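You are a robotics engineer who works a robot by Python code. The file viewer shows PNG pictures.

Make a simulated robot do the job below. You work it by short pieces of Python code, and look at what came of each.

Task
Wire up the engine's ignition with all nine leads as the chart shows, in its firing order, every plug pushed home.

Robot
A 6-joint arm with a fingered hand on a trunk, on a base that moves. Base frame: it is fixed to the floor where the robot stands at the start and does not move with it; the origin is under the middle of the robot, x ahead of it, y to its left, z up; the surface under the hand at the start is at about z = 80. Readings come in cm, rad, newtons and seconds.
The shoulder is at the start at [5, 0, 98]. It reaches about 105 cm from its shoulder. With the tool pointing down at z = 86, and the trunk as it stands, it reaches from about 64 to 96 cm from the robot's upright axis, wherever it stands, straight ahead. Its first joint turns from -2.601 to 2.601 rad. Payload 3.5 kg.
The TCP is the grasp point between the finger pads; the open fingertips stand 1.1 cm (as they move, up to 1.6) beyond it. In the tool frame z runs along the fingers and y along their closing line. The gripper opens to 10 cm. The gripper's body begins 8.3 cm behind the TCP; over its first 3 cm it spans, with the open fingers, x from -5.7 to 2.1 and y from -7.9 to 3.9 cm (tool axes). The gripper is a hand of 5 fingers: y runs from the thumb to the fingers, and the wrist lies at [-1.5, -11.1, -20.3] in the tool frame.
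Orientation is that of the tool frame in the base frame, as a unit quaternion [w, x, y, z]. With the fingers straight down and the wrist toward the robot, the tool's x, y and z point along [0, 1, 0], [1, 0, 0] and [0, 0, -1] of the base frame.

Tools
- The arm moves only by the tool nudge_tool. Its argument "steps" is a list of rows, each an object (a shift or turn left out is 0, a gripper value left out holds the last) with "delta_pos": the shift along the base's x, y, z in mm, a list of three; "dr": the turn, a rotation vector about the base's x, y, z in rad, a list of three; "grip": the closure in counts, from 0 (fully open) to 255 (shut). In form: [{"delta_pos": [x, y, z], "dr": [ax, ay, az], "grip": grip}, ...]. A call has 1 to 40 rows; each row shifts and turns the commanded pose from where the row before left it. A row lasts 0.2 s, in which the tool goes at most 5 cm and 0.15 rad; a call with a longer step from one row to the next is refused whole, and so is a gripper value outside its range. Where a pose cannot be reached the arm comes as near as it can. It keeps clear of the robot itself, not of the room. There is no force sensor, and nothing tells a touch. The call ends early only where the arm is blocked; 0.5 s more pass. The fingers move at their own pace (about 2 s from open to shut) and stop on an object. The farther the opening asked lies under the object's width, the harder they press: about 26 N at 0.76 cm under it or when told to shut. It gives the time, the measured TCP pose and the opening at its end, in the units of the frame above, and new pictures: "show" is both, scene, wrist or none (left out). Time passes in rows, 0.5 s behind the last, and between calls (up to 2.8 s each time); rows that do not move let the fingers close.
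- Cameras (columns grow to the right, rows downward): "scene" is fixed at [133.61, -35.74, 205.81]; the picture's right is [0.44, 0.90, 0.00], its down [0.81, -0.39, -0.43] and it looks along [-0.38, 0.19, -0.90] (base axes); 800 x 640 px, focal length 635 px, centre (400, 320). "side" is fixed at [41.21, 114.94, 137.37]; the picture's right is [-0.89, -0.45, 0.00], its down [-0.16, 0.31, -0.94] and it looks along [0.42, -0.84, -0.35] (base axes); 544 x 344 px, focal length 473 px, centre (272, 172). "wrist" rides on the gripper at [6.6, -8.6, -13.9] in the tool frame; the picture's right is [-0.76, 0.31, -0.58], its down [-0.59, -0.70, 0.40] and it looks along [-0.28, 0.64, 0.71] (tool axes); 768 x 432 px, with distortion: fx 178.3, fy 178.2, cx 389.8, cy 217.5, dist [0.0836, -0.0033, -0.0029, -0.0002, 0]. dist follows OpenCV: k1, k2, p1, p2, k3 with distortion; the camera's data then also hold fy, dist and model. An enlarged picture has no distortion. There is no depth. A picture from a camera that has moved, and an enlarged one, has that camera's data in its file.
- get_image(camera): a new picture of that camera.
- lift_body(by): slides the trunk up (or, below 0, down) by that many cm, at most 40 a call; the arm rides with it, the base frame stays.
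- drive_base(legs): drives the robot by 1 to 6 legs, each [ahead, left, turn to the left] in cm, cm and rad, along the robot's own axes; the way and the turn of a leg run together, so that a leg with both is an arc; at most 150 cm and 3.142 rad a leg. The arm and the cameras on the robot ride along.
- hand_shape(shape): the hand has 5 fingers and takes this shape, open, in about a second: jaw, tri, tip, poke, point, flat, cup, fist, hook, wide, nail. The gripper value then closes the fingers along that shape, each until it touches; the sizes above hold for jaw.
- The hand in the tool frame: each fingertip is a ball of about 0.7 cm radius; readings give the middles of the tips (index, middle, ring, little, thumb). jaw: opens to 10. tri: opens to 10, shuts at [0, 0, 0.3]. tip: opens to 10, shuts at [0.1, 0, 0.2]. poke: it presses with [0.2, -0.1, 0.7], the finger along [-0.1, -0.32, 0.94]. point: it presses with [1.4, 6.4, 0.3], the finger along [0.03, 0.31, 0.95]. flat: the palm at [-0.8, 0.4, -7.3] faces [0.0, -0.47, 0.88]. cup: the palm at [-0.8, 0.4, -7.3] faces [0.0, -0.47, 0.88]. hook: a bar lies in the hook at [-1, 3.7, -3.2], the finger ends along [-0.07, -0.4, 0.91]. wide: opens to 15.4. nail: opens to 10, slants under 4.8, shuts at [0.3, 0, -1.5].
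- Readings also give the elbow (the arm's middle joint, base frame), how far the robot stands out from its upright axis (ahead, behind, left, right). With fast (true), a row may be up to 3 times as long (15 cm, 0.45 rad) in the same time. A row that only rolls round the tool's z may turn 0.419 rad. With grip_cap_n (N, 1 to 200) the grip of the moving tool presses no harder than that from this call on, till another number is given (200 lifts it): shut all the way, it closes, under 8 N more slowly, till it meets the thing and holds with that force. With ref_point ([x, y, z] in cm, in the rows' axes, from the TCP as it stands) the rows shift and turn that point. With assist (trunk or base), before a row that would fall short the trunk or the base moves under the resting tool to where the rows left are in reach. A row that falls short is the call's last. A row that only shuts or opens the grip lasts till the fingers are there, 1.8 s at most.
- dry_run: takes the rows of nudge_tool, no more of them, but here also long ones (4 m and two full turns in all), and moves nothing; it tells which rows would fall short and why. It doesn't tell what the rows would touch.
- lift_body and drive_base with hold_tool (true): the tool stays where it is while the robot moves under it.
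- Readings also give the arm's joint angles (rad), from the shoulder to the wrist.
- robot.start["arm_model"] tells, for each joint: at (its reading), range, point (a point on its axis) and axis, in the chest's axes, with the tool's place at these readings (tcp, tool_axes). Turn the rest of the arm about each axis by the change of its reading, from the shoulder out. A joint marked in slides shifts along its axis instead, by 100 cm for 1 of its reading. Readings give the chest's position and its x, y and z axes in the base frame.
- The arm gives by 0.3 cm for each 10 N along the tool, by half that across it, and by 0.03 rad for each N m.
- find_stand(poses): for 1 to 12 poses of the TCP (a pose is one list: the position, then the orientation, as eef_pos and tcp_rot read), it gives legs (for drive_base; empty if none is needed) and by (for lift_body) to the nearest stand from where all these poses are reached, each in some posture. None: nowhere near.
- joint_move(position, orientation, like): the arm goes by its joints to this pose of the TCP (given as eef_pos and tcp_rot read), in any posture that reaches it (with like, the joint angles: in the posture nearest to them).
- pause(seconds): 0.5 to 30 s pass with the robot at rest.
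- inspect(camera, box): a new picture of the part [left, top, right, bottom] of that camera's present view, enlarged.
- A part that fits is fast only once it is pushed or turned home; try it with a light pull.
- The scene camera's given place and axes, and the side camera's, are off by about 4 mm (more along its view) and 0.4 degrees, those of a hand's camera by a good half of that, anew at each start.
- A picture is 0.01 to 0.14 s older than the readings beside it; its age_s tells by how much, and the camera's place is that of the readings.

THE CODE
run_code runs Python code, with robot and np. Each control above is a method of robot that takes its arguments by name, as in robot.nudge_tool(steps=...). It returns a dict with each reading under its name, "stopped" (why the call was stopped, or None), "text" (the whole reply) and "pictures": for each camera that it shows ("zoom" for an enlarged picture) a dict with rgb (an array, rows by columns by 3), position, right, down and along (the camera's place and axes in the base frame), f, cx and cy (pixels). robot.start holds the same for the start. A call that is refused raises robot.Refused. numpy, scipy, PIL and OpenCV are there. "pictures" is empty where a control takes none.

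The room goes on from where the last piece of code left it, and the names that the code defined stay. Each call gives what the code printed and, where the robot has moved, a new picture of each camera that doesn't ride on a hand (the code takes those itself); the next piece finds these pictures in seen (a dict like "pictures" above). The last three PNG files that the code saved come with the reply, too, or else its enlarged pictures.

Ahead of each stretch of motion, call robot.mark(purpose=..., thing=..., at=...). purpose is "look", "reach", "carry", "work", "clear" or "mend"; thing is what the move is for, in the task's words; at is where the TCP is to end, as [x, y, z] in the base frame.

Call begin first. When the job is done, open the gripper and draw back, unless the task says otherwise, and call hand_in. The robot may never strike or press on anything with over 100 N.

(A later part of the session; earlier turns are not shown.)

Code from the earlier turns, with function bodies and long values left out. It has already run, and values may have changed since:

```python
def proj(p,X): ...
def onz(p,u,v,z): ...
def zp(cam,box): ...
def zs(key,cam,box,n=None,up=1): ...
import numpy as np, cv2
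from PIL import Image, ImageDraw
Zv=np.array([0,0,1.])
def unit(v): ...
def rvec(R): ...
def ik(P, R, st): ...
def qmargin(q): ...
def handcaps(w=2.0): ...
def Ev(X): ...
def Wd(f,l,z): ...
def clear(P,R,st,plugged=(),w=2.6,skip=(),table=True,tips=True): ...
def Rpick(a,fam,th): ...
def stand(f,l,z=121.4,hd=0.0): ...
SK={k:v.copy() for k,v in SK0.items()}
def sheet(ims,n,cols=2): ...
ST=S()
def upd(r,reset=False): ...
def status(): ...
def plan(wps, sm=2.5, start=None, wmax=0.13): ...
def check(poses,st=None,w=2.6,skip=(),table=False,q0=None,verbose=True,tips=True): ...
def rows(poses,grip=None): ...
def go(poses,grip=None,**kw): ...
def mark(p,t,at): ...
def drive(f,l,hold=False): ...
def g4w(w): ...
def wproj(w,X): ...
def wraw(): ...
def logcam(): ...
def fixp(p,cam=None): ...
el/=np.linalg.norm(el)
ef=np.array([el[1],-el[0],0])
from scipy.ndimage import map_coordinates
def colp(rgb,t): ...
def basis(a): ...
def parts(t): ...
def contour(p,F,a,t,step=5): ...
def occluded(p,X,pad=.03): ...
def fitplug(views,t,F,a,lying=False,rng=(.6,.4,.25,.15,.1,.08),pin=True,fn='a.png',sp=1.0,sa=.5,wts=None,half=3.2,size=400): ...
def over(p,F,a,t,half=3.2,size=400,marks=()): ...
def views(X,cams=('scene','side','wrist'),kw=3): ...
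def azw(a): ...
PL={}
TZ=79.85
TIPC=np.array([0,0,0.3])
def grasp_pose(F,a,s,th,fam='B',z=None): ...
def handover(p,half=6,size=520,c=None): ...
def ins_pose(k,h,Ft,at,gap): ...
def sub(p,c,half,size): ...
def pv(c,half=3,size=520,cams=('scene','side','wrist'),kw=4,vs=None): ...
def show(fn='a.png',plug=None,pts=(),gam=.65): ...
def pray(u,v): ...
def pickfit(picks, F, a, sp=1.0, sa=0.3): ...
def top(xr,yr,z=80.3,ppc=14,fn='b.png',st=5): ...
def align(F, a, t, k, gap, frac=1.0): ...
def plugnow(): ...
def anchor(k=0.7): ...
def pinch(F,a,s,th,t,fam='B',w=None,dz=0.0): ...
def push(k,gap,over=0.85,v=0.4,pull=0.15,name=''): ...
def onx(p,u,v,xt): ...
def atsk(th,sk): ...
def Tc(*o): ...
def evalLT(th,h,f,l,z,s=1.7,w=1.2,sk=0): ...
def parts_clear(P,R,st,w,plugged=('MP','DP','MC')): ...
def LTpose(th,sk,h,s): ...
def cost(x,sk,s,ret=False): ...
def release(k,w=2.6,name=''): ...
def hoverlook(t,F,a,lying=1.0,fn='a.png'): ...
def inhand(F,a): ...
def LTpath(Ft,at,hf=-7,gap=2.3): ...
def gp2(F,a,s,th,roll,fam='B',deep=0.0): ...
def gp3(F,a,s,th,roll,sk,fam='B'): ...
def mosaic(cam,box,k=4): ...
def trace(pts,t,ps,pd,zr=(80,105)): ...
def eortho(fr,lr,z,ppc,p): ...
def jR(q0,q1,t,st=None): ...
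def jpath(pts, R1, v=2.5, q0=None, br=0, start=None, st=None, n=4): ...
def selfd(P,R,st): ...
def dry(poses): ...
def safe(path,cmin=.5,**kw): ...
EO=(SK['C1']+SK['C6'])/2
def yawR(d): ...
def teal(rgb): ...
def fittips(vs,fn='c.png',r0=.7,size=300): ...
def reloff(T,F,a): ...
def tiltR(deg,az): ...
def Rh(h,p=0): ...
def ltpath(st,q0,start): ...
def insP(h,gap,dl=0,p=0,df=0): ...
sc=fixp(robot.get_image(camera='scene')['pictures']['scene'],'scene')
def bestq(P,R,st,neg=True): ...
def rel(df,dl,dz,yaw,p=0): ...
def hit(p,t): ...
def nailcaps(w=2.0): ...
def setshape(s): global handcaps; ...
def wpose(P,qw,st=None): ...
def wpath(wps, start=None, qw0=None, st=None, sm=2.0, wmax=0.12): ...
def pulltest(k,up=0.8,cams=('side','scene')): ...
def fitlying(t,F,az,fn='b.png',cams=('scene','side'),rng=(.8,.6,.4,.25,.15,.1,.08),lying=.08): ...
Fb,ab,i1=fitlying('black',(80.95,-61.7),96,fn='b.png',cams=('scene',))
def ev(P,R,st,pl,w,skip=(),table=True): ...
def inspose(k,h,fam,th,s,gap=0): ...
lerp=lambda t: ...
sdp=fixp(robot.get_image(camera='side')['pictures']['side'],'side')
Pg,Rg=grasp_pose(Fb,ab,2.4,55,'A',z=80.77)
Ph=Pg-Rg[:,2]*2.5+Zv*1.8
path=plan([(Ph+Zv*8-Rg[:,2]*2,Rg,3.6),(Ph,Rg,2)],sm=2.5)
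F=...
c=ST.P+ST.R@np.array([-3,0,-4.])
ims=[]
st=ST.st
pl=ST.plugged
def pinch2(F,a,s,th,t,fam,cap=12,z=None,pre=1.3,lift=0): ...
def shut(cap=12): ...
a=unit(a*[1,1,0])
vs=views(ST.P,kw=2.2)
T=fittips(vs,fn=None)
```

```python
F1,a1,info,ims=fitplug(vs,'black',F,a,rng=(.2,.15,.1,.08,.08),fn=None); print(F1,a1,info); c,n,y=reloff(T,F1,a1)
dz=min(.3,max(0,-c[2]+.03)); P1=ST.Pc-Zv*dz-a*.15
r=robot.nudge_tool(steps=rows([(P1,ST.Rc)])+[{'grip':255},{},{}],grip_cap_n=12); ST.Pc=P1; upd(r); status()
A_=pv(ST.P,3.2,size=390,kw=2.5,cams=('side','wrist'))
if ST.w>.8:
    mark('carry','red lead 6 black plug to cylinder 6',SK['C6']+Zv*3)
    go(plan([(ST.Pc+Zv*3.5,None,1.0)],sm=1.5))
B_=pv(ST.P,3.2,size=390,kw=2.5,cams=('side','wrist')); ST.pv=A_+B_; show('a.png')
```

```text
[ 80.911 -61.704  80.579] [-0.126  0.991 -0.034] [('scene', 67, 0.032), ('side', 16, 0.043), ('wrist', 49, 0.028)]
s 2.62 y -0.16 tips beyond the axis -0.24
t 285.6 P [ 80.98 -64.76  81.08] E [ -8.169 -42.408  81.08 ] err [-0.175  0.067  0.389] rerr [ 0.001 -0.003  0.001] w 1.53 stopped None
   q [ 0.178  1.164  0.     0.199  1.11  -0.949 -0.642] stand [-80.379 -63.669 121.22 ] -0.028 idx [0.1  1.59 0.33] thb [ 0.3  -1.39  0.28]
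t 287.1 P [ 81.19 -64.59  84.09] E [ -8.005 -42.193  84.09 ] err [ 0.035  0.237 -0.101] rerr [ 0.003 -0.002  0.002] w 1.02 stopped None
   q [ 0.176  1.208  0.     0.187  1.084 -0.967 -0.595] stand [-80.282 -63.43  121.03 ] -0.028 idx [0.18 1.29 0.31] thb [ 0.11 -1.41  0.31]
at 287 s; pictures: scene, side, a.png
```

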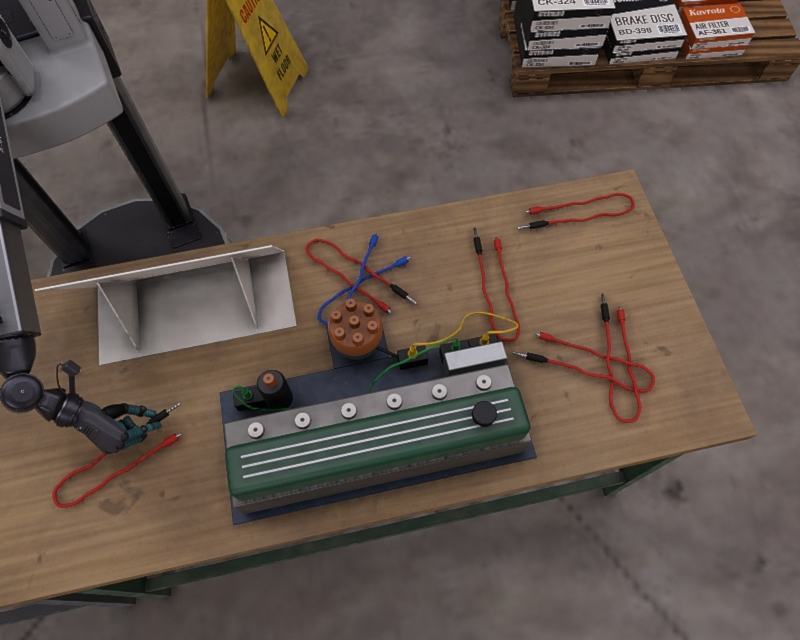

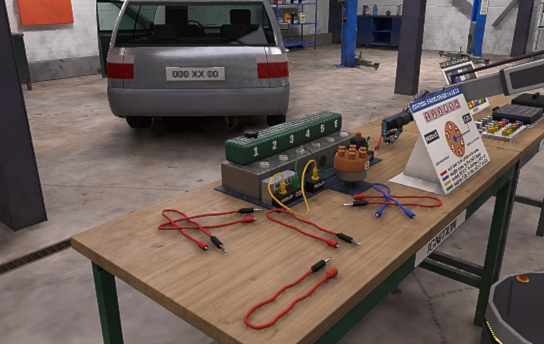

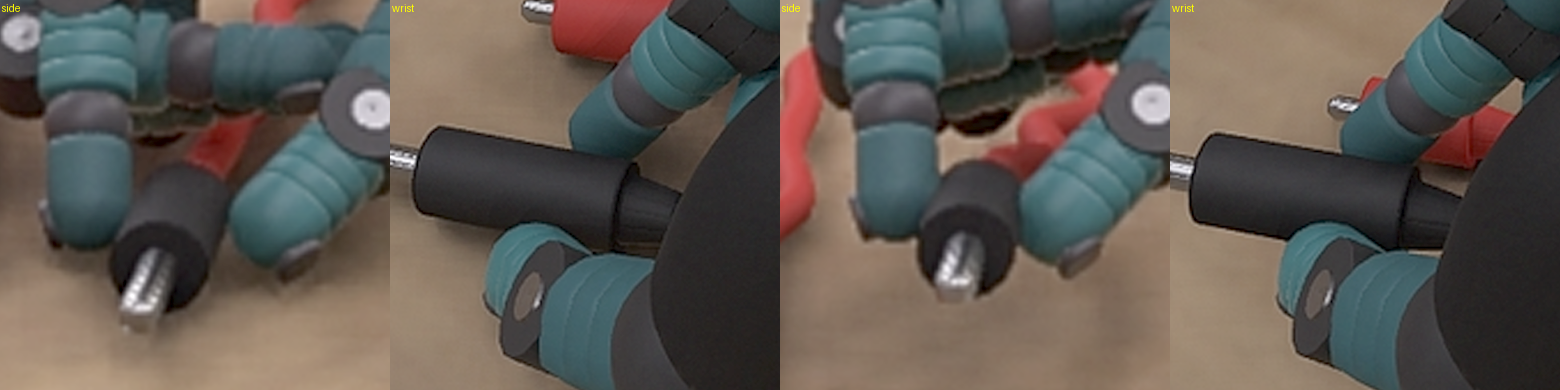

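```python
anchor(); Fp,ap=plugnow()
vs=views(ST.P,kw=2.2); F1,a1,info,ims=fitplug(vs,'black',Fp+Zv*.2,unit(ap+Zv*.12),rng=(.6,.4,.3,.2,.15,.1,.08,.08),fn='b.png',size=480); print(F1,a1,info)
T=fittips(vs,fn=None); reloff(T,F1,a1); inhand(F1,a1)
```

```text
anchor: cam-tcp [-0.094 -0.138  0.059] Pc [ 81.147 -64.709  84.141]
[ 80.68  -61.873  83.901] [-0.179  0.983  0.04 ] [('scene', 80, 0.036), ('side', 8, 0.094), ('wrist', 45, 0.046)]
tip 0 [ 82.403 -64.169  83.982] r 0.554 minus reading [-0.028 -0.072 -0.019] [28, 30, 30]
tip 4 [ 79.793 -64.574  84.088] r 0.734 minus reading [ 0.038 -0.117  0.142] [30, 29, 32]
s 2.53 y -0.05 tips beyond the axis -0.23
Ft [ 1.904 -0.193  1.996] at [ 0.732 -0.065  0.678] theta 42.8 grip s 2.44 tips off axis [ 0.027 -0.025 -0.031]
at 287 s; pictures: b.png
```

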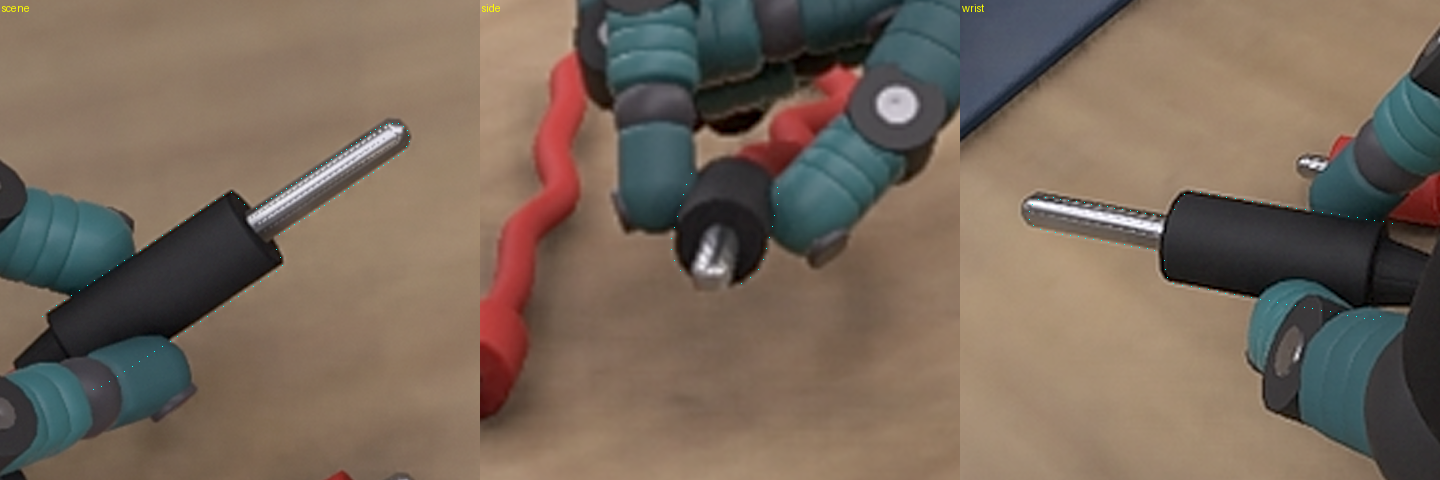

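```python
ST.Ft=ST.Rc.T@(F1-ST.Pc); ST.at=ST.Rc.T@a1; ST.t='black'; print(ST.Ft,ST.at)
def tops(P,R,w=1.2,n=3,pl=None,skip=()):
    pc=parts_clear(P,R,ST.st,w,ST.plugged if pl is None else pl); k=[x for x in sorted(pc,key=lambda k:pc[k][0]) if x not in skip][:n]; return [(x,)+pc[x] for x in k]
def qnear(P,R,q=None):
    q=ST.q if q is None else q; return min(ik(P,R,ST.st),key=lambda x:np.abs(x-q)[4:].sum())
for h in (20,30,36,42,48):
    P,R=ins_pose('C6',h,ST.Ft,ST.at,-.2); print(h,qnear(P,R)[3:].round(2),tops(P,R))
Ph,Rh_=ins_pose('C6',38,ST.Ft,ST.at,4.0)
q0=ST.q[4:]; q1=ik(Ph,Rh_,ST.st)[0][4:]; lerp=lambda t:q0+(q1-q0)*t
wp=[(Wd(-7.5,-42,99),lerp(.12),3),(Wd(-3,-33,103),lerp(.55),3),(Ph+Zv*3.5,lerp(1),2.2),(Ph,q1,1.2)]
path=wpath(wp,wmax=.13); ok=safe(path,.8,w=1.2); q=ST.q
for P,R in path[::2]: q=qnear(P,R,q); print(Ev(P+R@(ST.Ft+3*ST.at))[0].round(1),q[3:].round(2),tops(P,R,n=2))
```

```text
[ 1.858 -0.137  2.202] [ 0.733 -0.065  0.677]
20 [ 0.23  1.02 -0.77 -2.31] [('chart', -0.79, 'boom'), ('sC6', 1.59, 'thb'), ('cover', 1.96, 'thb')]
30 [ 0.25  1.06 -0.95 -2.44] [('chart', -0.45, 'boom'), ('sC6', 1.59, 'thb'), ('cover', 1.72, 'thb')]
36 [ 0.27  1.07 -1.05 -2.51] [('chart', -0.15, 'boom'), ('cover', 1.58, 'thb'), ('sC6', 1.59, 'thb')]
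42 [ 0.28  1.08 -1.16 -2.56] [('chart', 0.1, 'boom'), ('cover', 1.45, 'thb'), ('sC6', 1.59, 'thb')]
48 [ 0.3   1.07 -1.26 -2.62] [('chart', 0.36, 'boom'), ('cover', 1.16, 'thb'), ('sC6', 1.59, 'thb')]
rows 25 clear (1.63, 'chart', 'boom', 3) qmargin (np.float64(0.327), 24, array([-0.1 ,  1.43,  0.  ,  0.27,  1.05, -1.11, -2.47])) jump 0.12 qend [-0.1   1.43  0.    0.27  1.05 -1.11 -2.47]
   self 1.88
[-10.4 -36.9  84.7] [ 0.18  1.08 -0.97 -0.61] [('chart', 1.87, 'boom'), ('table', 4.02, 'thb')]
[-10.4 -37.   89.3] [ 0.16  1.08 -0.98 -0.68] [('chart', 1.7, 'boom'), ('table', 8.9, 'thb')]
[-10.3 -37.   94.5] [ 0.14  1.08 -0.98 -0.77] [('chart', 1.66, 'boom'), ('table', 14.52, 'thb')]
[ -9.9 -36.3  97.5] [ 0.14  1.08 -0.99 -0.91] [('chart', 3.09, 'boom'), ('block', 15.81, 'idx')]
[ -9.  -34.6  97.6] [ 0.16  1.08 -1.01 -1.12] [('chart', 4.03, 'boom'), ('cover', 13.86, 'idx')]
[ -7.7 -33.   97.8] [ 0.17  1.07 -1.03 -1.34] [('chart', 5.18, 'boom'), ('cover', 12.01, 'idx')]
[ -6.2 -31.4  98. ] [ 0.19  1.07 -1.04 -1.55] [('chart', 6.11, 'boom'), ('cover', 10.55, 'idx')]
[ -4.7 -29.4  97.3] [ 0.2   1.06 -1.06 -1.78] [('chart', 6.23, 'boom'), ('cover', 8.82, 'idx')]
[ -3.2 -27.1  96.2] [ 0.22  1.06 -1.08 -2.01] [('chart', 5.88, 'boom'), ('cover', 6.71, 'thb')]
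[ -1.5 -24.6  95.2] [ 0.24  1.06 -1.1  -2.24] [('cover', 4.98, 'thb'), ('chart', 5.34, 'boom')]
[ -0.  -22.2  94.2] [ 0.26  1.05 -1.11 -2.44] [('cover', 3.83, 'thb'), ('chart', 4.73, 'boom')]
[  0.1 -21.9  92.1] [ 0.26  1.05 -1.11 -2.47] [('cover', 2.25, 'thb'), ('chart', 3.4, 'boom')]
[ -0.  -22.   90.9] [ 0.27  1.05 -1.11 -2.47] [('cover', 1.72, 'thb'), ('chart', 2.7, 'boom')]
at 287 s; pictures: scene, side
```

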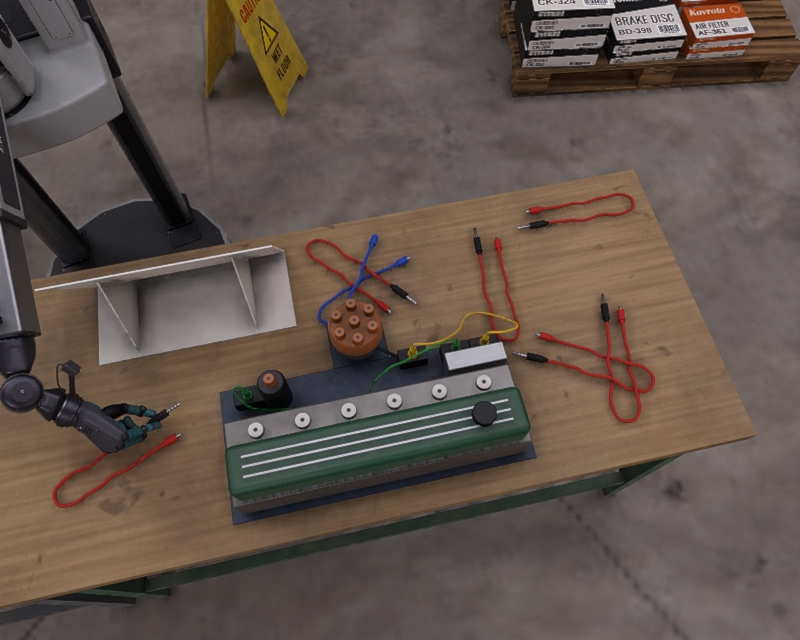

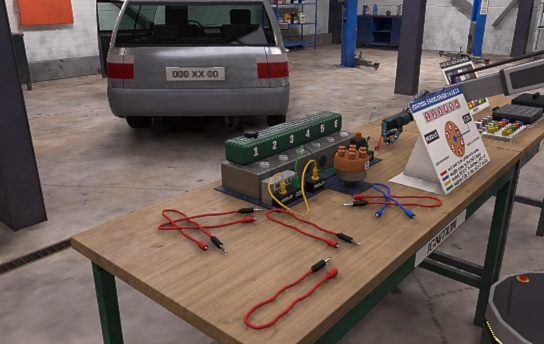

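```python
Ph,Rh_=ins_pose('C6',48,ST.Ft,ST.at,4.0); q1=ik(Ph,Rh_,ST.st)[0][4:]
wp=[(Wd(-7.5,-42.3,99),lerp(.1),3),(Wd(-3,-33,103),lerp(.55),3),(Ph+Zv*3.5,lerp(1),2.2),(Ph,q1,1.2)]
path=wpath(wp,wmax=.13)
if safe(path,.8,w=1.2):
    mark('carry','red lead 6 black plug to cylinder 6',Ph)
    go(path); anchor(.5)
    Fp,ap=plugnow(); pv(SK['C6']+Zv*4,5.5,size=520,kw=1.8); show('a.png',(Fp,ap,'black'),pts=[SK['C6']])
    zs('y','side',[390,50,481,108],'b.png',up=2)
```

```text
rows 26 clear (1.52, 'cover', 'thb', 25) qmargin (np.float64(0.184), 25, array([-0.08,  1.44,  0.  ,  0.29,  1.06, -1.29, -2.57])) jump 0.12 qend [-0.08  1.44  0.    0.29  1.06 -1.29 -2.57]
   self 1.2
t 293.5 P [ 93.34 -47.14  96.83] E [ -0.276 -22.384  96.83 ] err [-0.067 -0.115  0.066] rerr [-0.003 -0.003 -0.002] w 0.0 stopped None
   q [-0.08   1.44   0.     0.295  1.058 -1.281 -2.569] stand [-80.264 -63.374 121.03 ] -0.028 idx [0.13 0.65 0.19] thb [ 0.09 -0.51  0.28]
anchor: cam-tcp [ 0.049 -0.292 -0.074] Pc [ 93.386 -47.156  96.778]
at 294 s; pictures: scene, side, a.png, b.png
```

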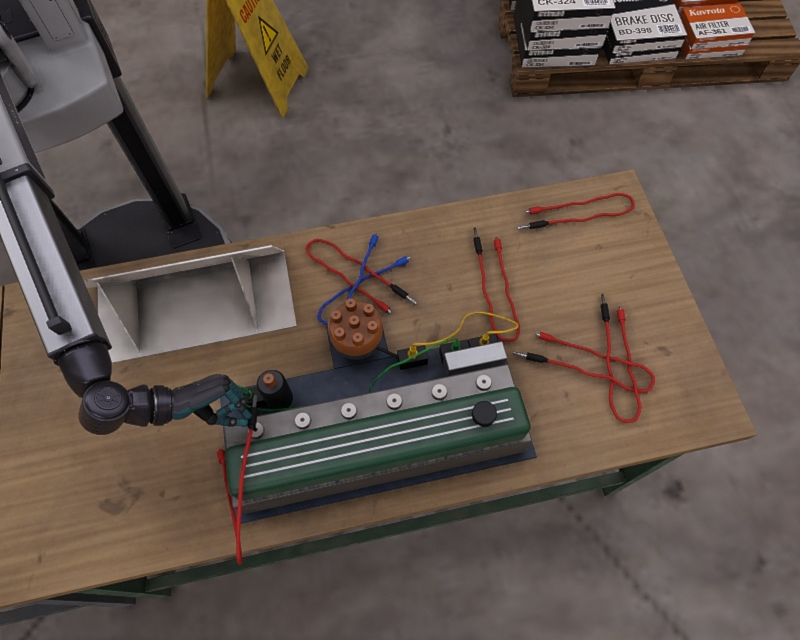

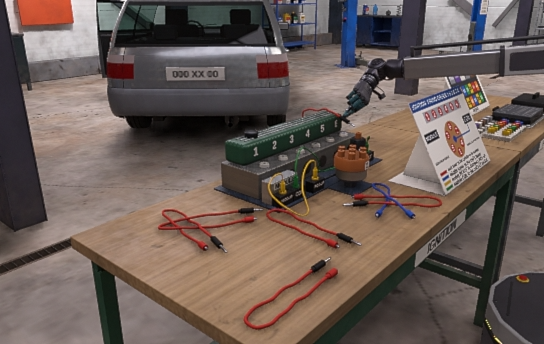

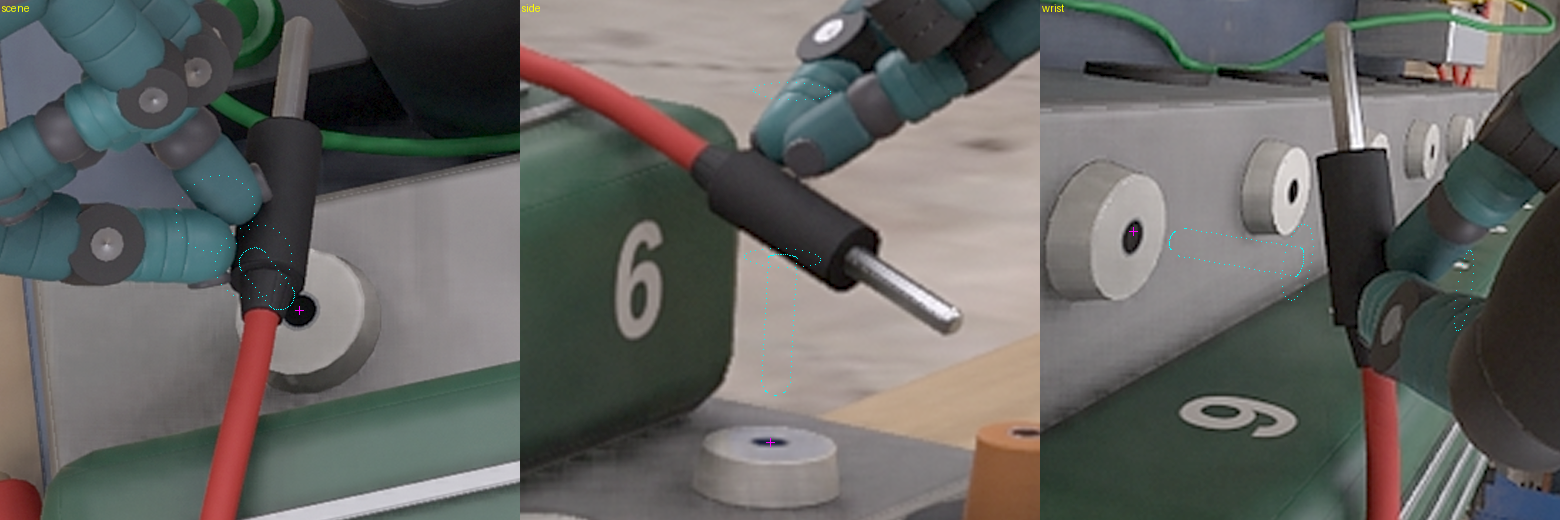

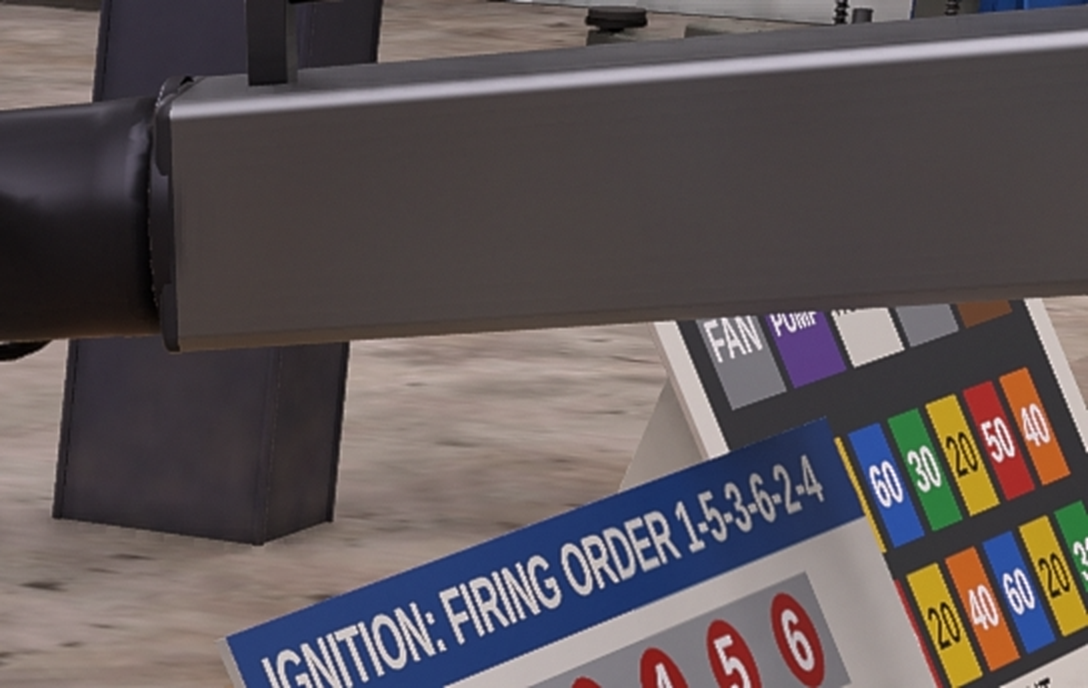

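```python
p1=fixp(zp('scene',[140,380,340,580]),'scene'); p2=fixp(zp('side',[285,85,385,155]),'side')
sheet([Image.fromarray(np.clip(255*(p1['rgb']/255.)**.75,0,255).astype(np.uint8)),Image.fromarray(np.clip(255*(p2['rgb']/255.)**.75,0,255).astype(np.uint8)).resize((914,640))],'a.png',2)
print(p1['rgb'].shape,p2['rgb'].shape)
w=wraw(); Image.fromarray(w['rgb']).resize((1536,864)).save('b.png')
```

```text
(640, 800, 3) (344, 544, 3)
at 294 s; pictures: a.png, b.png
```

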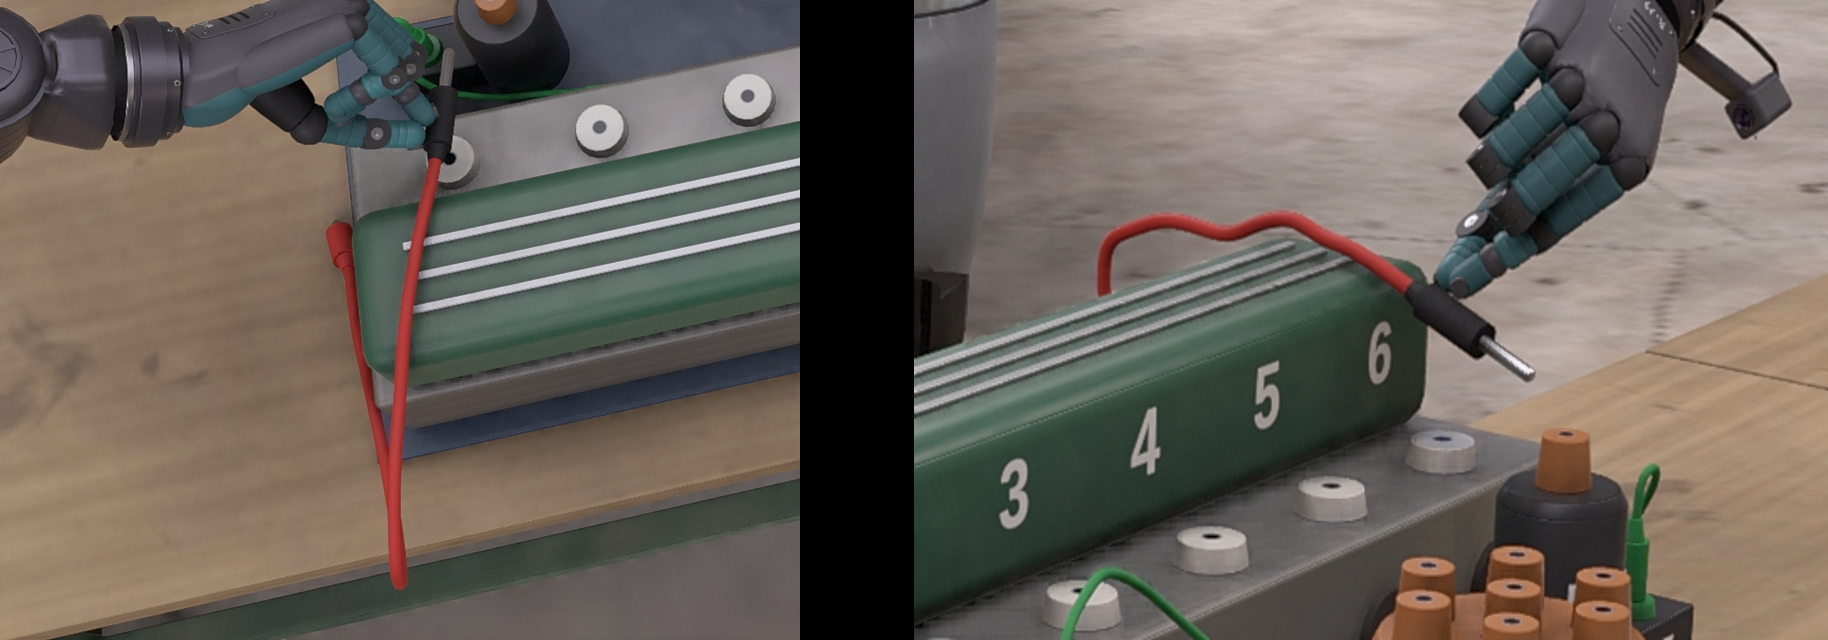

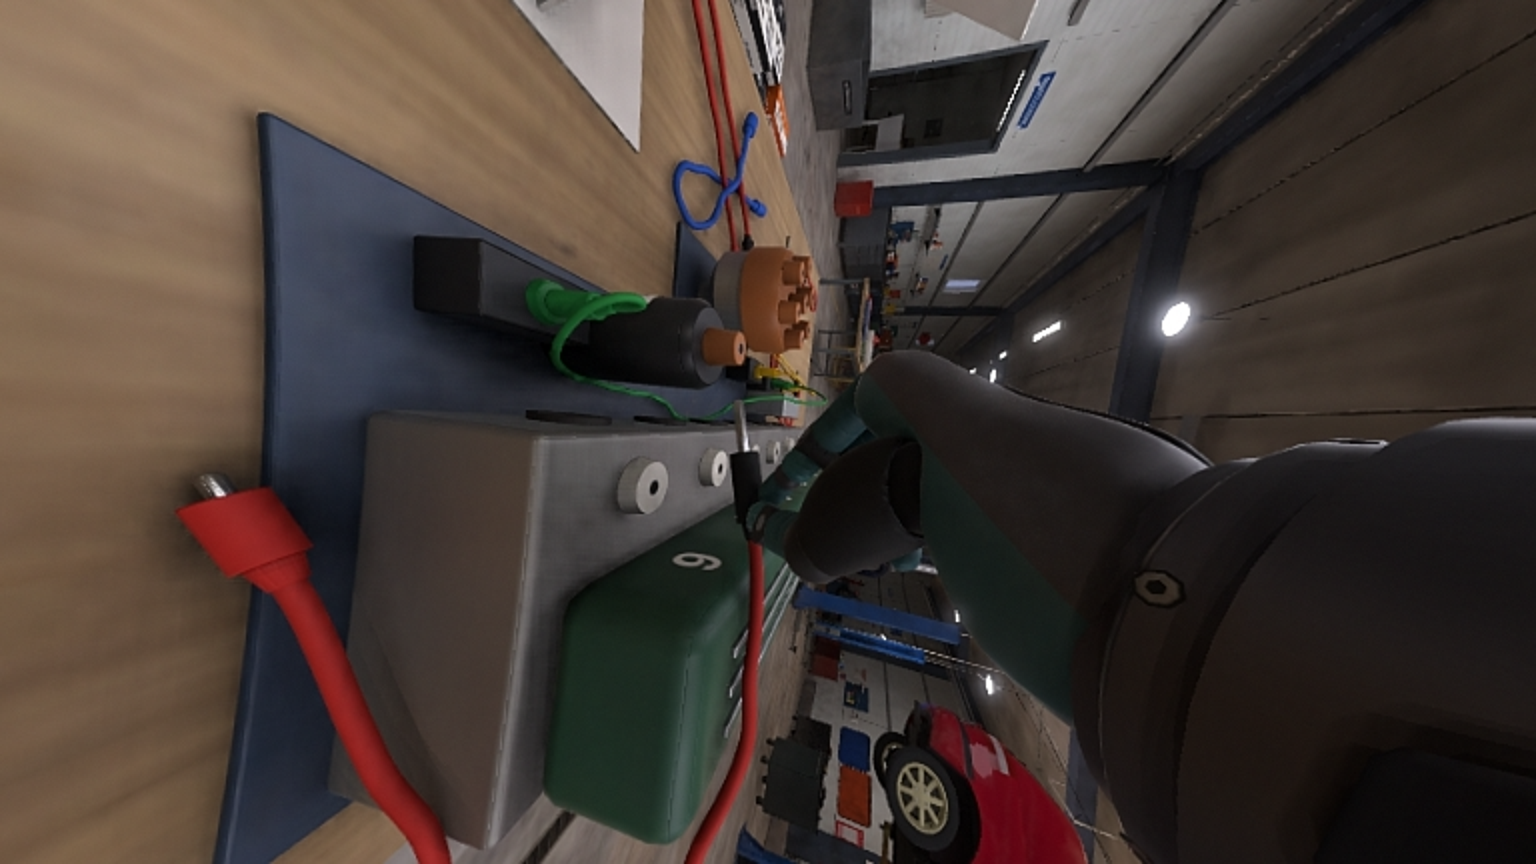

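```python
Fp=Wd(-2.5,-21.5,94.3); ap=unit(-ef*.88-Zv*.47)
F1,a1=pickfit([(2.75,948,320),(0,856,260),(-3.6,730,178),(-4.5,703,166),(2.75,297,28),(0,288,125),(-4.5,260,308),(2.75,1337,35),(0,1353,153),(-4.5,1380,365)],Fp,ap,sp=2,sa=1); print(Ev(F1),Ev(EO+a1),'az',azw(a1)+13.7); inhand(F1,a1)
def vox(vsl,t,box,d=.2):
    g=np.mgrid[box[0]:box[1]:d,box[2]:box[3]:d,box[4]:box[5]:d].reshape(3,-1).T; X=EO+g[:,:1]*ef+g[:,1:2]*el+g[:,2:]*Zv; ok=np.ones(len(g),bool)
    for p in vsl:
        m=colp(p['rgb'],t); Xs=X[ok]
        if 'dist' in p and p['dist'] is not None: uv,z,r2=wproj(p,Xs); uv[(z<1)|(r2>7)]=-9
        else: uv=proj(p,Xs)
        ok[ok]=map_coordinates(m,[uv[:,1]-.5,uv[:,0]-.5],order=1)>.5
    return g[ok]
w=wraw(); wf=fixp(dict(w),'wrist')
V=vox([p1,wf],'red',(-4,28,-38,-15,80,104))
V2=vox([p1,p2],'red',(-4,28,-38,-15,80,104))
import matplotlib; matplotlib.use('Agg'); import matplotlib.pyplot as plt
fig,ax=plt.subplots(1,2,figsize=(14,6))
for v,c_ in((V,'r'),(V2,'b')): ax[0].plot(v[:,0],v[:,2],c_+'.',ms=2); ax[1].plot(v[:,0],v[:,1],c_+'.',ms=2)
ax[0].plot([-2.9,-2.9,14,14],[80,88.6,88.6,80],'k'); ax[0].plot([3,3,12.5,12.5],[88.6,96.2,96.2,88.6],'g'); ax[0].plot([-5,19],[79.85,79.85],'brown'); ax[1].plot([-2.9,-2.9,14,14],[-15,-28.2,-28.2,-15],'k'); ax[1].plot([3,3,12.5,12.5],[-15,-27,-27,-15],'g')
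for a_ in ax: a_.set_aspect('equal'); a_.grid()
fig.savefig('a.png')
sc=fixp(robot.get_image(camera='scene')['pictures']['scene'],'scene'); print([Ev(onz(sc,u,v,79.85))[0].round(1) for u,v in((100,580),(300,535),(700,447))])
```

```text
resid [0.01, 0.06, 0.06, 0.14, 0.05, 0.21, 0.19, 0.17, 0.11, 0.13]
[[ -2.409 -21.004  94.509]] [[-0.944  0.158 -0.291]] az 170.66998554253533
Ft [2.097 2.339 1.177] at [ 0.63   0.754 -0.185] theta -16.3 grip s 2.79 tips off axis [-0.229 -0.166 -1.458]
Traceback (most recent call last):
  File "code163", line 14, in <module>
    import matplotlib; matplotlib.use('Agg'); import matplotlib.pyplot as plt
    ^^^^^^^^^^^^^^^^^
ModuleNotFoundError: No module named 'matplotlib'
at 294 s; pictures: none, as the robot has not moved
```

```python
def plot2(sets,fr,lr,zr,fn='a.png',ppc=18,lines=True):
    W=int((fr[1]-fr[0])*ppc); H1=int((zr[1]-zr[0])*ppc); H2=int((lr[1]-lr[0])*ppc); im=Image.new('RGB',(2*W+10,max(H1,H2)),'white'); d=ImageDraw.Draw(im)
    A=lambda f,z:((f-fr[0])*ppc,(zr[1]-z)*ppc); B=lambda f,l:(W+10+(f-fr[0])*ppc,(lr[1]-l)*ppc)
    for f in range(int(np.ceil(fr[0]/5))*5,int(fr[1])+1,5): d.line([A(f,zr[0]),A(f,zr[1])],fill=(220,220,220)); d.text(A(f,zr[1]),str(f),fill='black'); d.line([B(f,lr[0]),B(f,lr[1])],fill=(220,220,220)); d.text(B(f,lr[1]),str(f),fill='black')
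    for z in range(int(np.ceil(zr[0]/5))*5,int(zr[1])+1,5): d.line([A(fr[0],z),A(fr[1],z)],fill=(220,220,220)); d.text(A(fr[0],z),str(z),fill='black')
    for l in range(int(np.ceil(lr[0]/5))*5,int(lr[1])+1,5): d.line([B(fr[0],l),B(fr[1],l)],fill=(220,220,220)); d.text(B(fr[0],l),str(l),fill='black')
    for (f0,f1,l0,l1,z0,z1,c) in ((-2.9,14,-28.2,28.2,80,88.6,'gray'),(3,12.5,-27,27,88.6,96.2,'green'),(-47,19,-200,72,78,79.85,'brown')):
        d.rectangle([A(f0,z1),A(f1,z0)],outline=c); d.rectangle([B(f0,l1),B(f1,l0)],outline=c)
    for v,c in sets:
        if len(v): d.point([A(x[0],x[2]) for x in v],fill=c); d.point([B(x[0],x[1]) for x in v],fill=c)
    im.save(fn)
plot2([(V,'red'),(V2,'blue'),(Ev(np.array([F1+s*a1 for s in np.arange(-4.5,3,.1)])),'black')],(-8,28),(-40,-12),(78,106),ppc=20)
sc=fixp(robot.get_image(camera='scene')['pictures']['scene'],'scene'); print([Ev(onz(sc,u,v,79.85))[0].round(1) for u,v in((100,580),(300,535),(700,447))])
```

```text
[array([ 18.8, -54.9,  79.8]), array([ 18.8, -17.9,  79.8]), array([19.3, 62.4, 79.8])]
at 294 s; pictures: a.png
```

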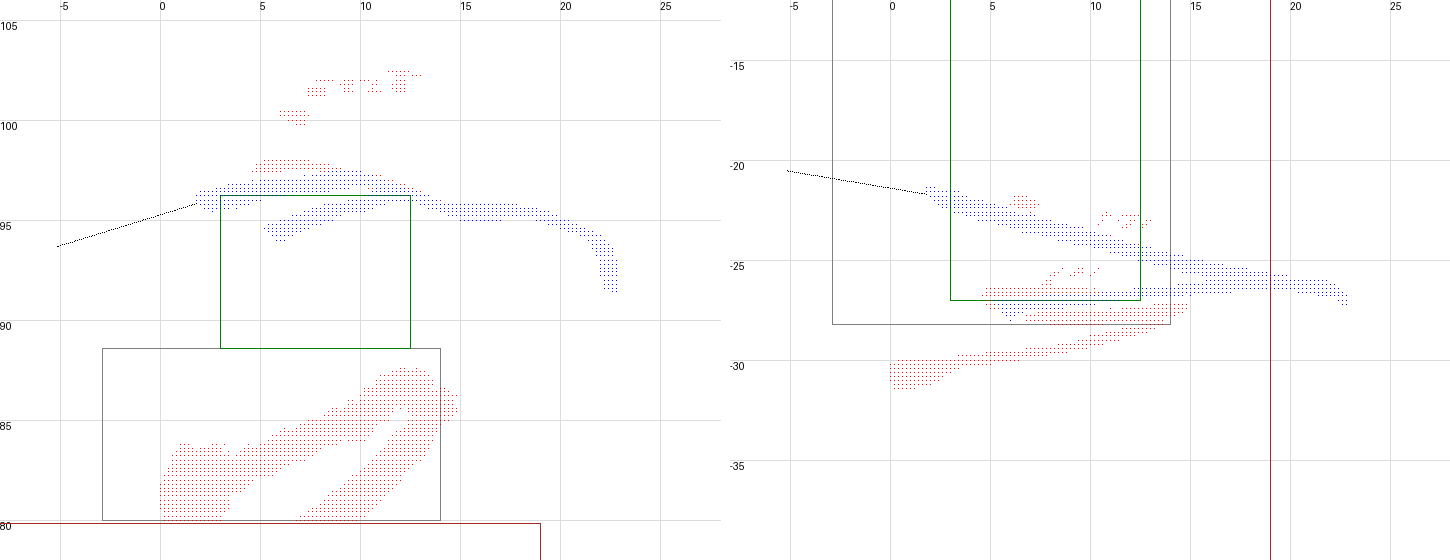

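```python
PL['R6b']=(F1,a1)
stL=stand(-79,8,121,ST.st[2])
Rgr=Rpick(a1,'B',0); Pgr=F1-1.9*a1-Rgr@TIPC
print('regrip from left',[(q[3:].round(2),round(qmargin(q),2)) for q in ik(Pgr,Rgr,stL)],clear(Pgr,Rgr,stL,ST.plugged,w=3),selfd(Pgr,Rgr,stL))
Pn=Wd(-4,-22,106); Rn=yawR(65)@Rgr
for l in (-63,-45,-27,-9,8):
    s_=stand(-80,l,121,ST.st[2]); print(l,ik(Pn,Rn,s_)[0][3:].round(2),clear(Pn,Rn,s_,ST.plugged,w=10),round(selfd(Pn,Rn,s_),1))
q0=ST.q[4:]; q1=ik(Pn,Rn,ST.st)[0][4:]; lerp=lambda t:q0+(q1-q0)*t
Pb=ST.Pc-ST.Rc[:,2]*2.5+Zv*.5
path=wpath([(Pb,ik(Pb,ST.Rc,ST.st)[0][4:],1.0),(Pn,q1,2.5)],wmax=.14)
if safe(path,1,w=1):
    mark('mend','red lead 6, black plug',Pn)
    go(path)
    Fp,ap=F1,a1; pv(F1,7,size=520,kw=1.5,cams=('scene','side')); show('a.png',(Fp,ap,'black'))
```

```text
regrip from left [(array([ 0.23, -0.67, -1.2 ,  1.73]), np.float64(0.53)), (array([ 0.23,  2.48,  1.2 , -1.41]), np.float64(0.39))] (2.46, 'cover', 'thb') 7.071016002421725
-63 [ 0.22 -0.55 -1.17  1.41] (9.28, 'cover', 'idx') 6.9
-45 [ 0.14 -0.43 -1.07  1.17] (9.28, 'cover', 'idx') 6.7
-27 [ 0.1  -0.24 -0.97  0.84] (9.28, 'cover', 'idx') 6.3
-9 [ 0.11  0.   -0.94  0.47] (9.28, 'cover', 'idx') 5.7
8 [ 0.18  0.2  -0.96  0.15] (9.28, 'cover', 'idx') 5.1
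rows 27 clear (1.76, 'cover', 'thb', 0) qmargin (np.float64(0.173), 12, array([-0.2 ,  1.6 ,  0.  ,  0.3 ,  0.4 , -1.25, -0.93])) jump 0.18 qend [-0.4   1.63  0.    0.23 -0.55 -1.17  1.41]
   self -0.04
Traceback (most recent call last):
  File "code165", line 13, in <module>
    go(path)
    ~~^^^^^^
Refused: row 8 steps farther than a row can; nothing moved
at 294 s; pictures: scene, side
```

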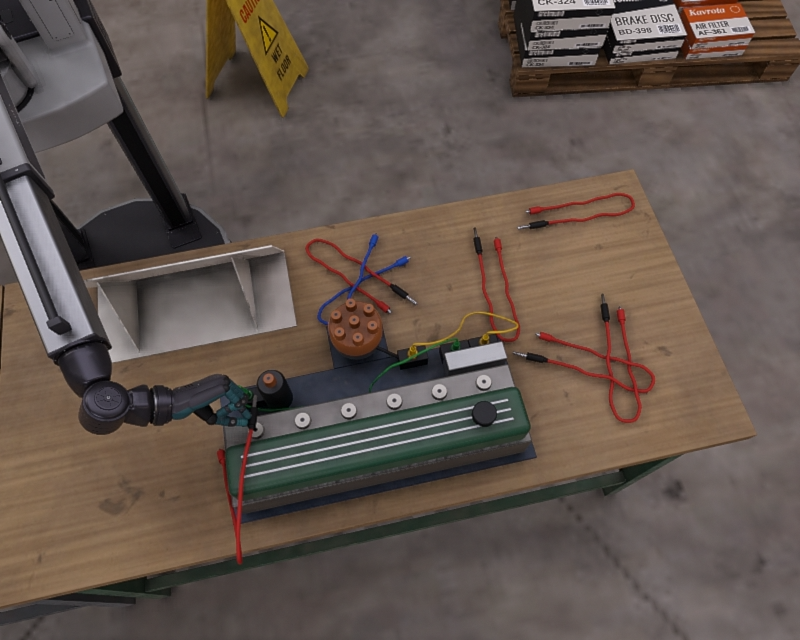

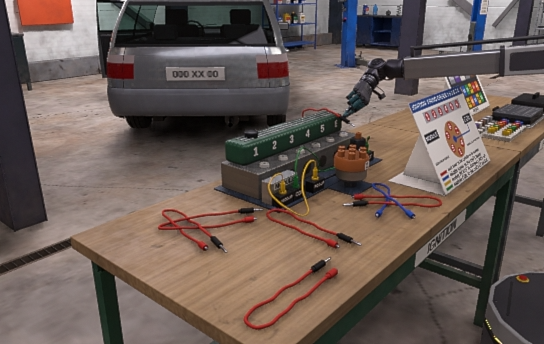

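```python
src='''
def wpath(wps,start=None,qw0=None,st=None,sm=2.0,wmax=.12):
    st=st or ST.st; P=ST.Pc if start is None else start
    qw=min(ik(ST.Pc,ST.Rc,st),key=lambda x:np.abs(x-ST.q)[4:].sum())[4:] if qw0 is None else qw0
    K=20; A=[np.r_[P,qw]]
    for P2,q2,v in wps:
        q2=np.array(q2); Rs=[wpose(P+(P2-P)*t,qw+(q2-qw)*t,st)[0] for t in np.linspace(0,1,7)]
        d=6*max(np.linalg.norm(rvec(b@a.T)) for a,b in zip(Rs,Rs[1:])); n=max(np.linalg.norm(P2-P)/v,d/wmax,np.abs(q2-qw).max()/(wmax*1.5),.05); m=int(np.ceil(n*K))
        A+=[np.r_[P+(P2-P)*t,qw+(q2-qw)*t] for t in np.arange(1,m+1)/m]; P,qw=np.array(P2),q2
    A=np.array(A); W=max(1,int(sm*K))
    if W>1: A=np.vstack([np.repeat(A[:1],W-1,0),A,np.repeat(A[-1:],W-1,0)]); c=np.cumsum(np.vstack([np.zeros(6),A]),0); A=(c[W:]-c[:-W])/W
    n=int(np.ceil((len(A)-1)/K)); idx=np.linspace(0,len(A)-1,n+1)[1:]; A=np.stack([np.interp(idx,np.arange(len(A)),A[:,j]) for j in range(6)],1)
    return [(a[:3],wpose(a[:3],a[3:],st)[0]) for a in A]
'''
open('lib14.py','w').write(src); exec(src)
Rn=yawR(80)@Rgr; q1=ik(Pn,Rn,ST.st)[0][4:]
for l in (-63,-27,8):
    s_=stand(-80,l,121,ST.st[2]); print(l,ik(Pn,Rn,s_)[0][3:].round(2))
path=wpath([(Pb,ik(Pb,ST.Rc,ST.st)[0][4:],1.0),(Pb+Zv*5-ef*2,ST.q[4:]+(q1-ST.q[4:])*.2,2),(Pn,q1,2.5)],wmax=.14)
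if safe(path,1,w=1):
    mark('mend','red lead 6, black plug',Pn)
    go(path)
    Fp,ap=F1,a1; pv(F1,7,size=520,kw=1.5,cams=('scene','side')); show('a.png',(Fp,ap,'black'))
```

```text
-63 [ 0.21 -0.39 -1.04  1.1 ]
-27 [ 0.1   0.01 -0.94  0.45]
8 [ 0.2   0.41 -1.05 -0.19]
rows 27 clear (1.76, 'cover', 'thb', 0) qmargin (np.float64(0.197), 0, array([-0.08,  1.44,  0.  ,  0.29,  1.06, -1.29, -2.57])) jump 0.17 qend [-0.36  1.63  0.    0.21 -0.39 -1.04  1.1 ]
   self 0.56
t 299.5 P [ 89.71 -45.88 105.98] E [ -4.1   -22.009 105.98 ] err [-0.1    0.015 -0.02 ] rerr [ 0.006 -0.001  0.001] w 0.0 stopped None
   q [-0.358  1.627  0.     0.215 -0.387 -1.033  1.103] stand [-80.436 -63.559 121.07 ] -0.028 idx [ 0.31  0.18 -0.08] thb [-0.03 -0.73  0.43]
at 300 s; pictures: scene, side, a.png
```

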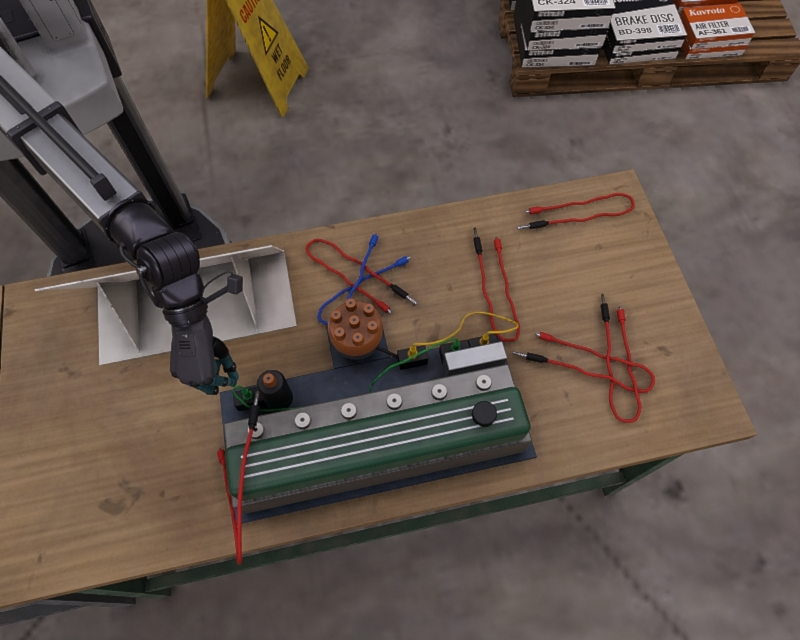

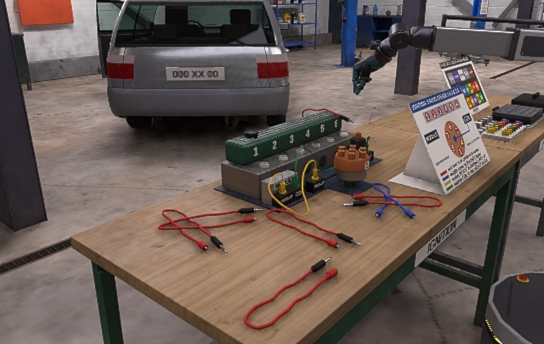

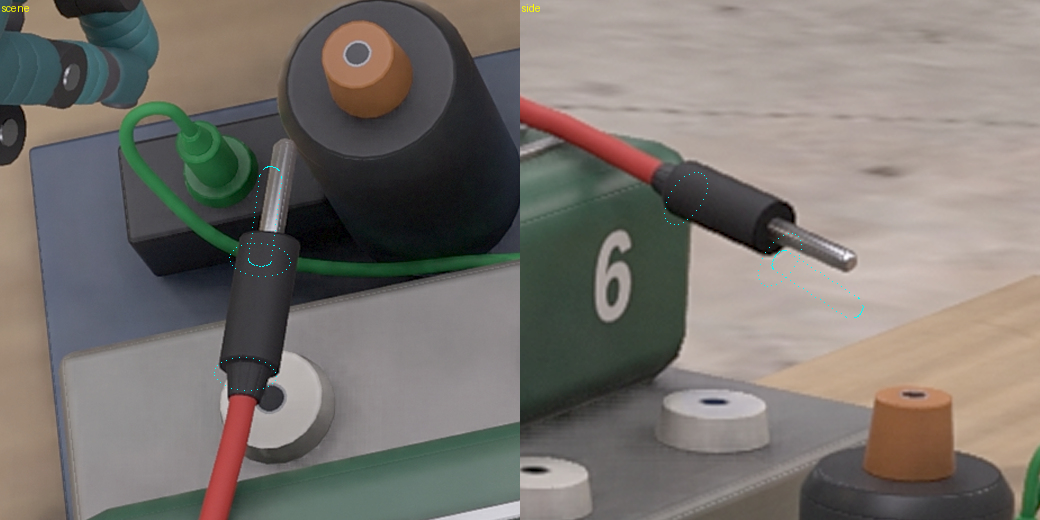

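```python
mark('mend','red lead 6, black plug',Pgr)
r=robot.hand_shape(shape='tri'); upd(r); print(ST.tips)
drive(-80,8,hold=True); print(ST.r['text']); anchor(.5)
vs=views(F1,kw=2.5)
F1,a1,info,ims=fitplug(vs,'black',F1+Zv*.7,unit(a1+Zv*.12),rng=(.6,.4,.3,.2,.15,.1,.08,.08),fn='b.png',size=480); print(Ev(F1),Ev(EO+a1),info)
```

```text
[[ 0.68  5.44  0.13]
 [-0.86  5.32  0.33]
 [-2.44 -1.76 -4.23]
 [-3.31 -1.58 -5.24]
 [-0.06 -5.51  0.4 ]]
t 316.3 P [ 89.32 -44.51 106.09] E [ -4.8   -20.768 106.09 ] err [0. 0. 0.] rerr [0. 0. 0.] w 9.99 stopped None
   q [ 0.744  1.628  0.     0.195  0.414 -1.052 -0.197] stand [-80.385   9.677 120.99 ] -0.033 idx [0.8  5.49 0.06] thb [ 0.04 -5.82  0.29]
time_s: 316.3
eef_pos: [89.32, -44.51, 106.09]
tcp_rot: [-0.072, 0.87, 0.471, 0.13]
width: 9.99
shape: tri
fingertips: [[0.8, 5.49, 0.06], [-0.79, 5.72, 0.41], [-2.39, -1.69, -3.98], [-3.31, -1.53, -4.94], [0.04, -5.82, 0.29]]
joint angles: [0.744, 1.628, 0.0, 0.195, 0.414, -1.052, -0.197]
elbow: [69.15, -37.76, 124.71]
trunk travel left (down, up): [-70.6, 0.4]
robot x, y, heading: [22.76, 2.83, -0.033]
stands out: [74.1, 34.0, 31.3, 53.4]
chest position: [22.96, 2.78, 120.99]
chest axes: [[0.9994, -0.0333, 0.0009], [0.0333, 0.9994, 0.0001], [-0.0009, -0.0001, 1.0]]
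anchor: cam-tcp [-0.14  -0.114 -0.059] Pc [ 89.285 -44.539 106.075]
[[ -2.314 -20.743  95.391]] [[-0.972  0.202 -0.122]] [('scene', 38, 0.03), ('side', 37, 0.032), ('wrist', 43, 0.057)]
at 316 s; pictures: scene, side, b.png
```

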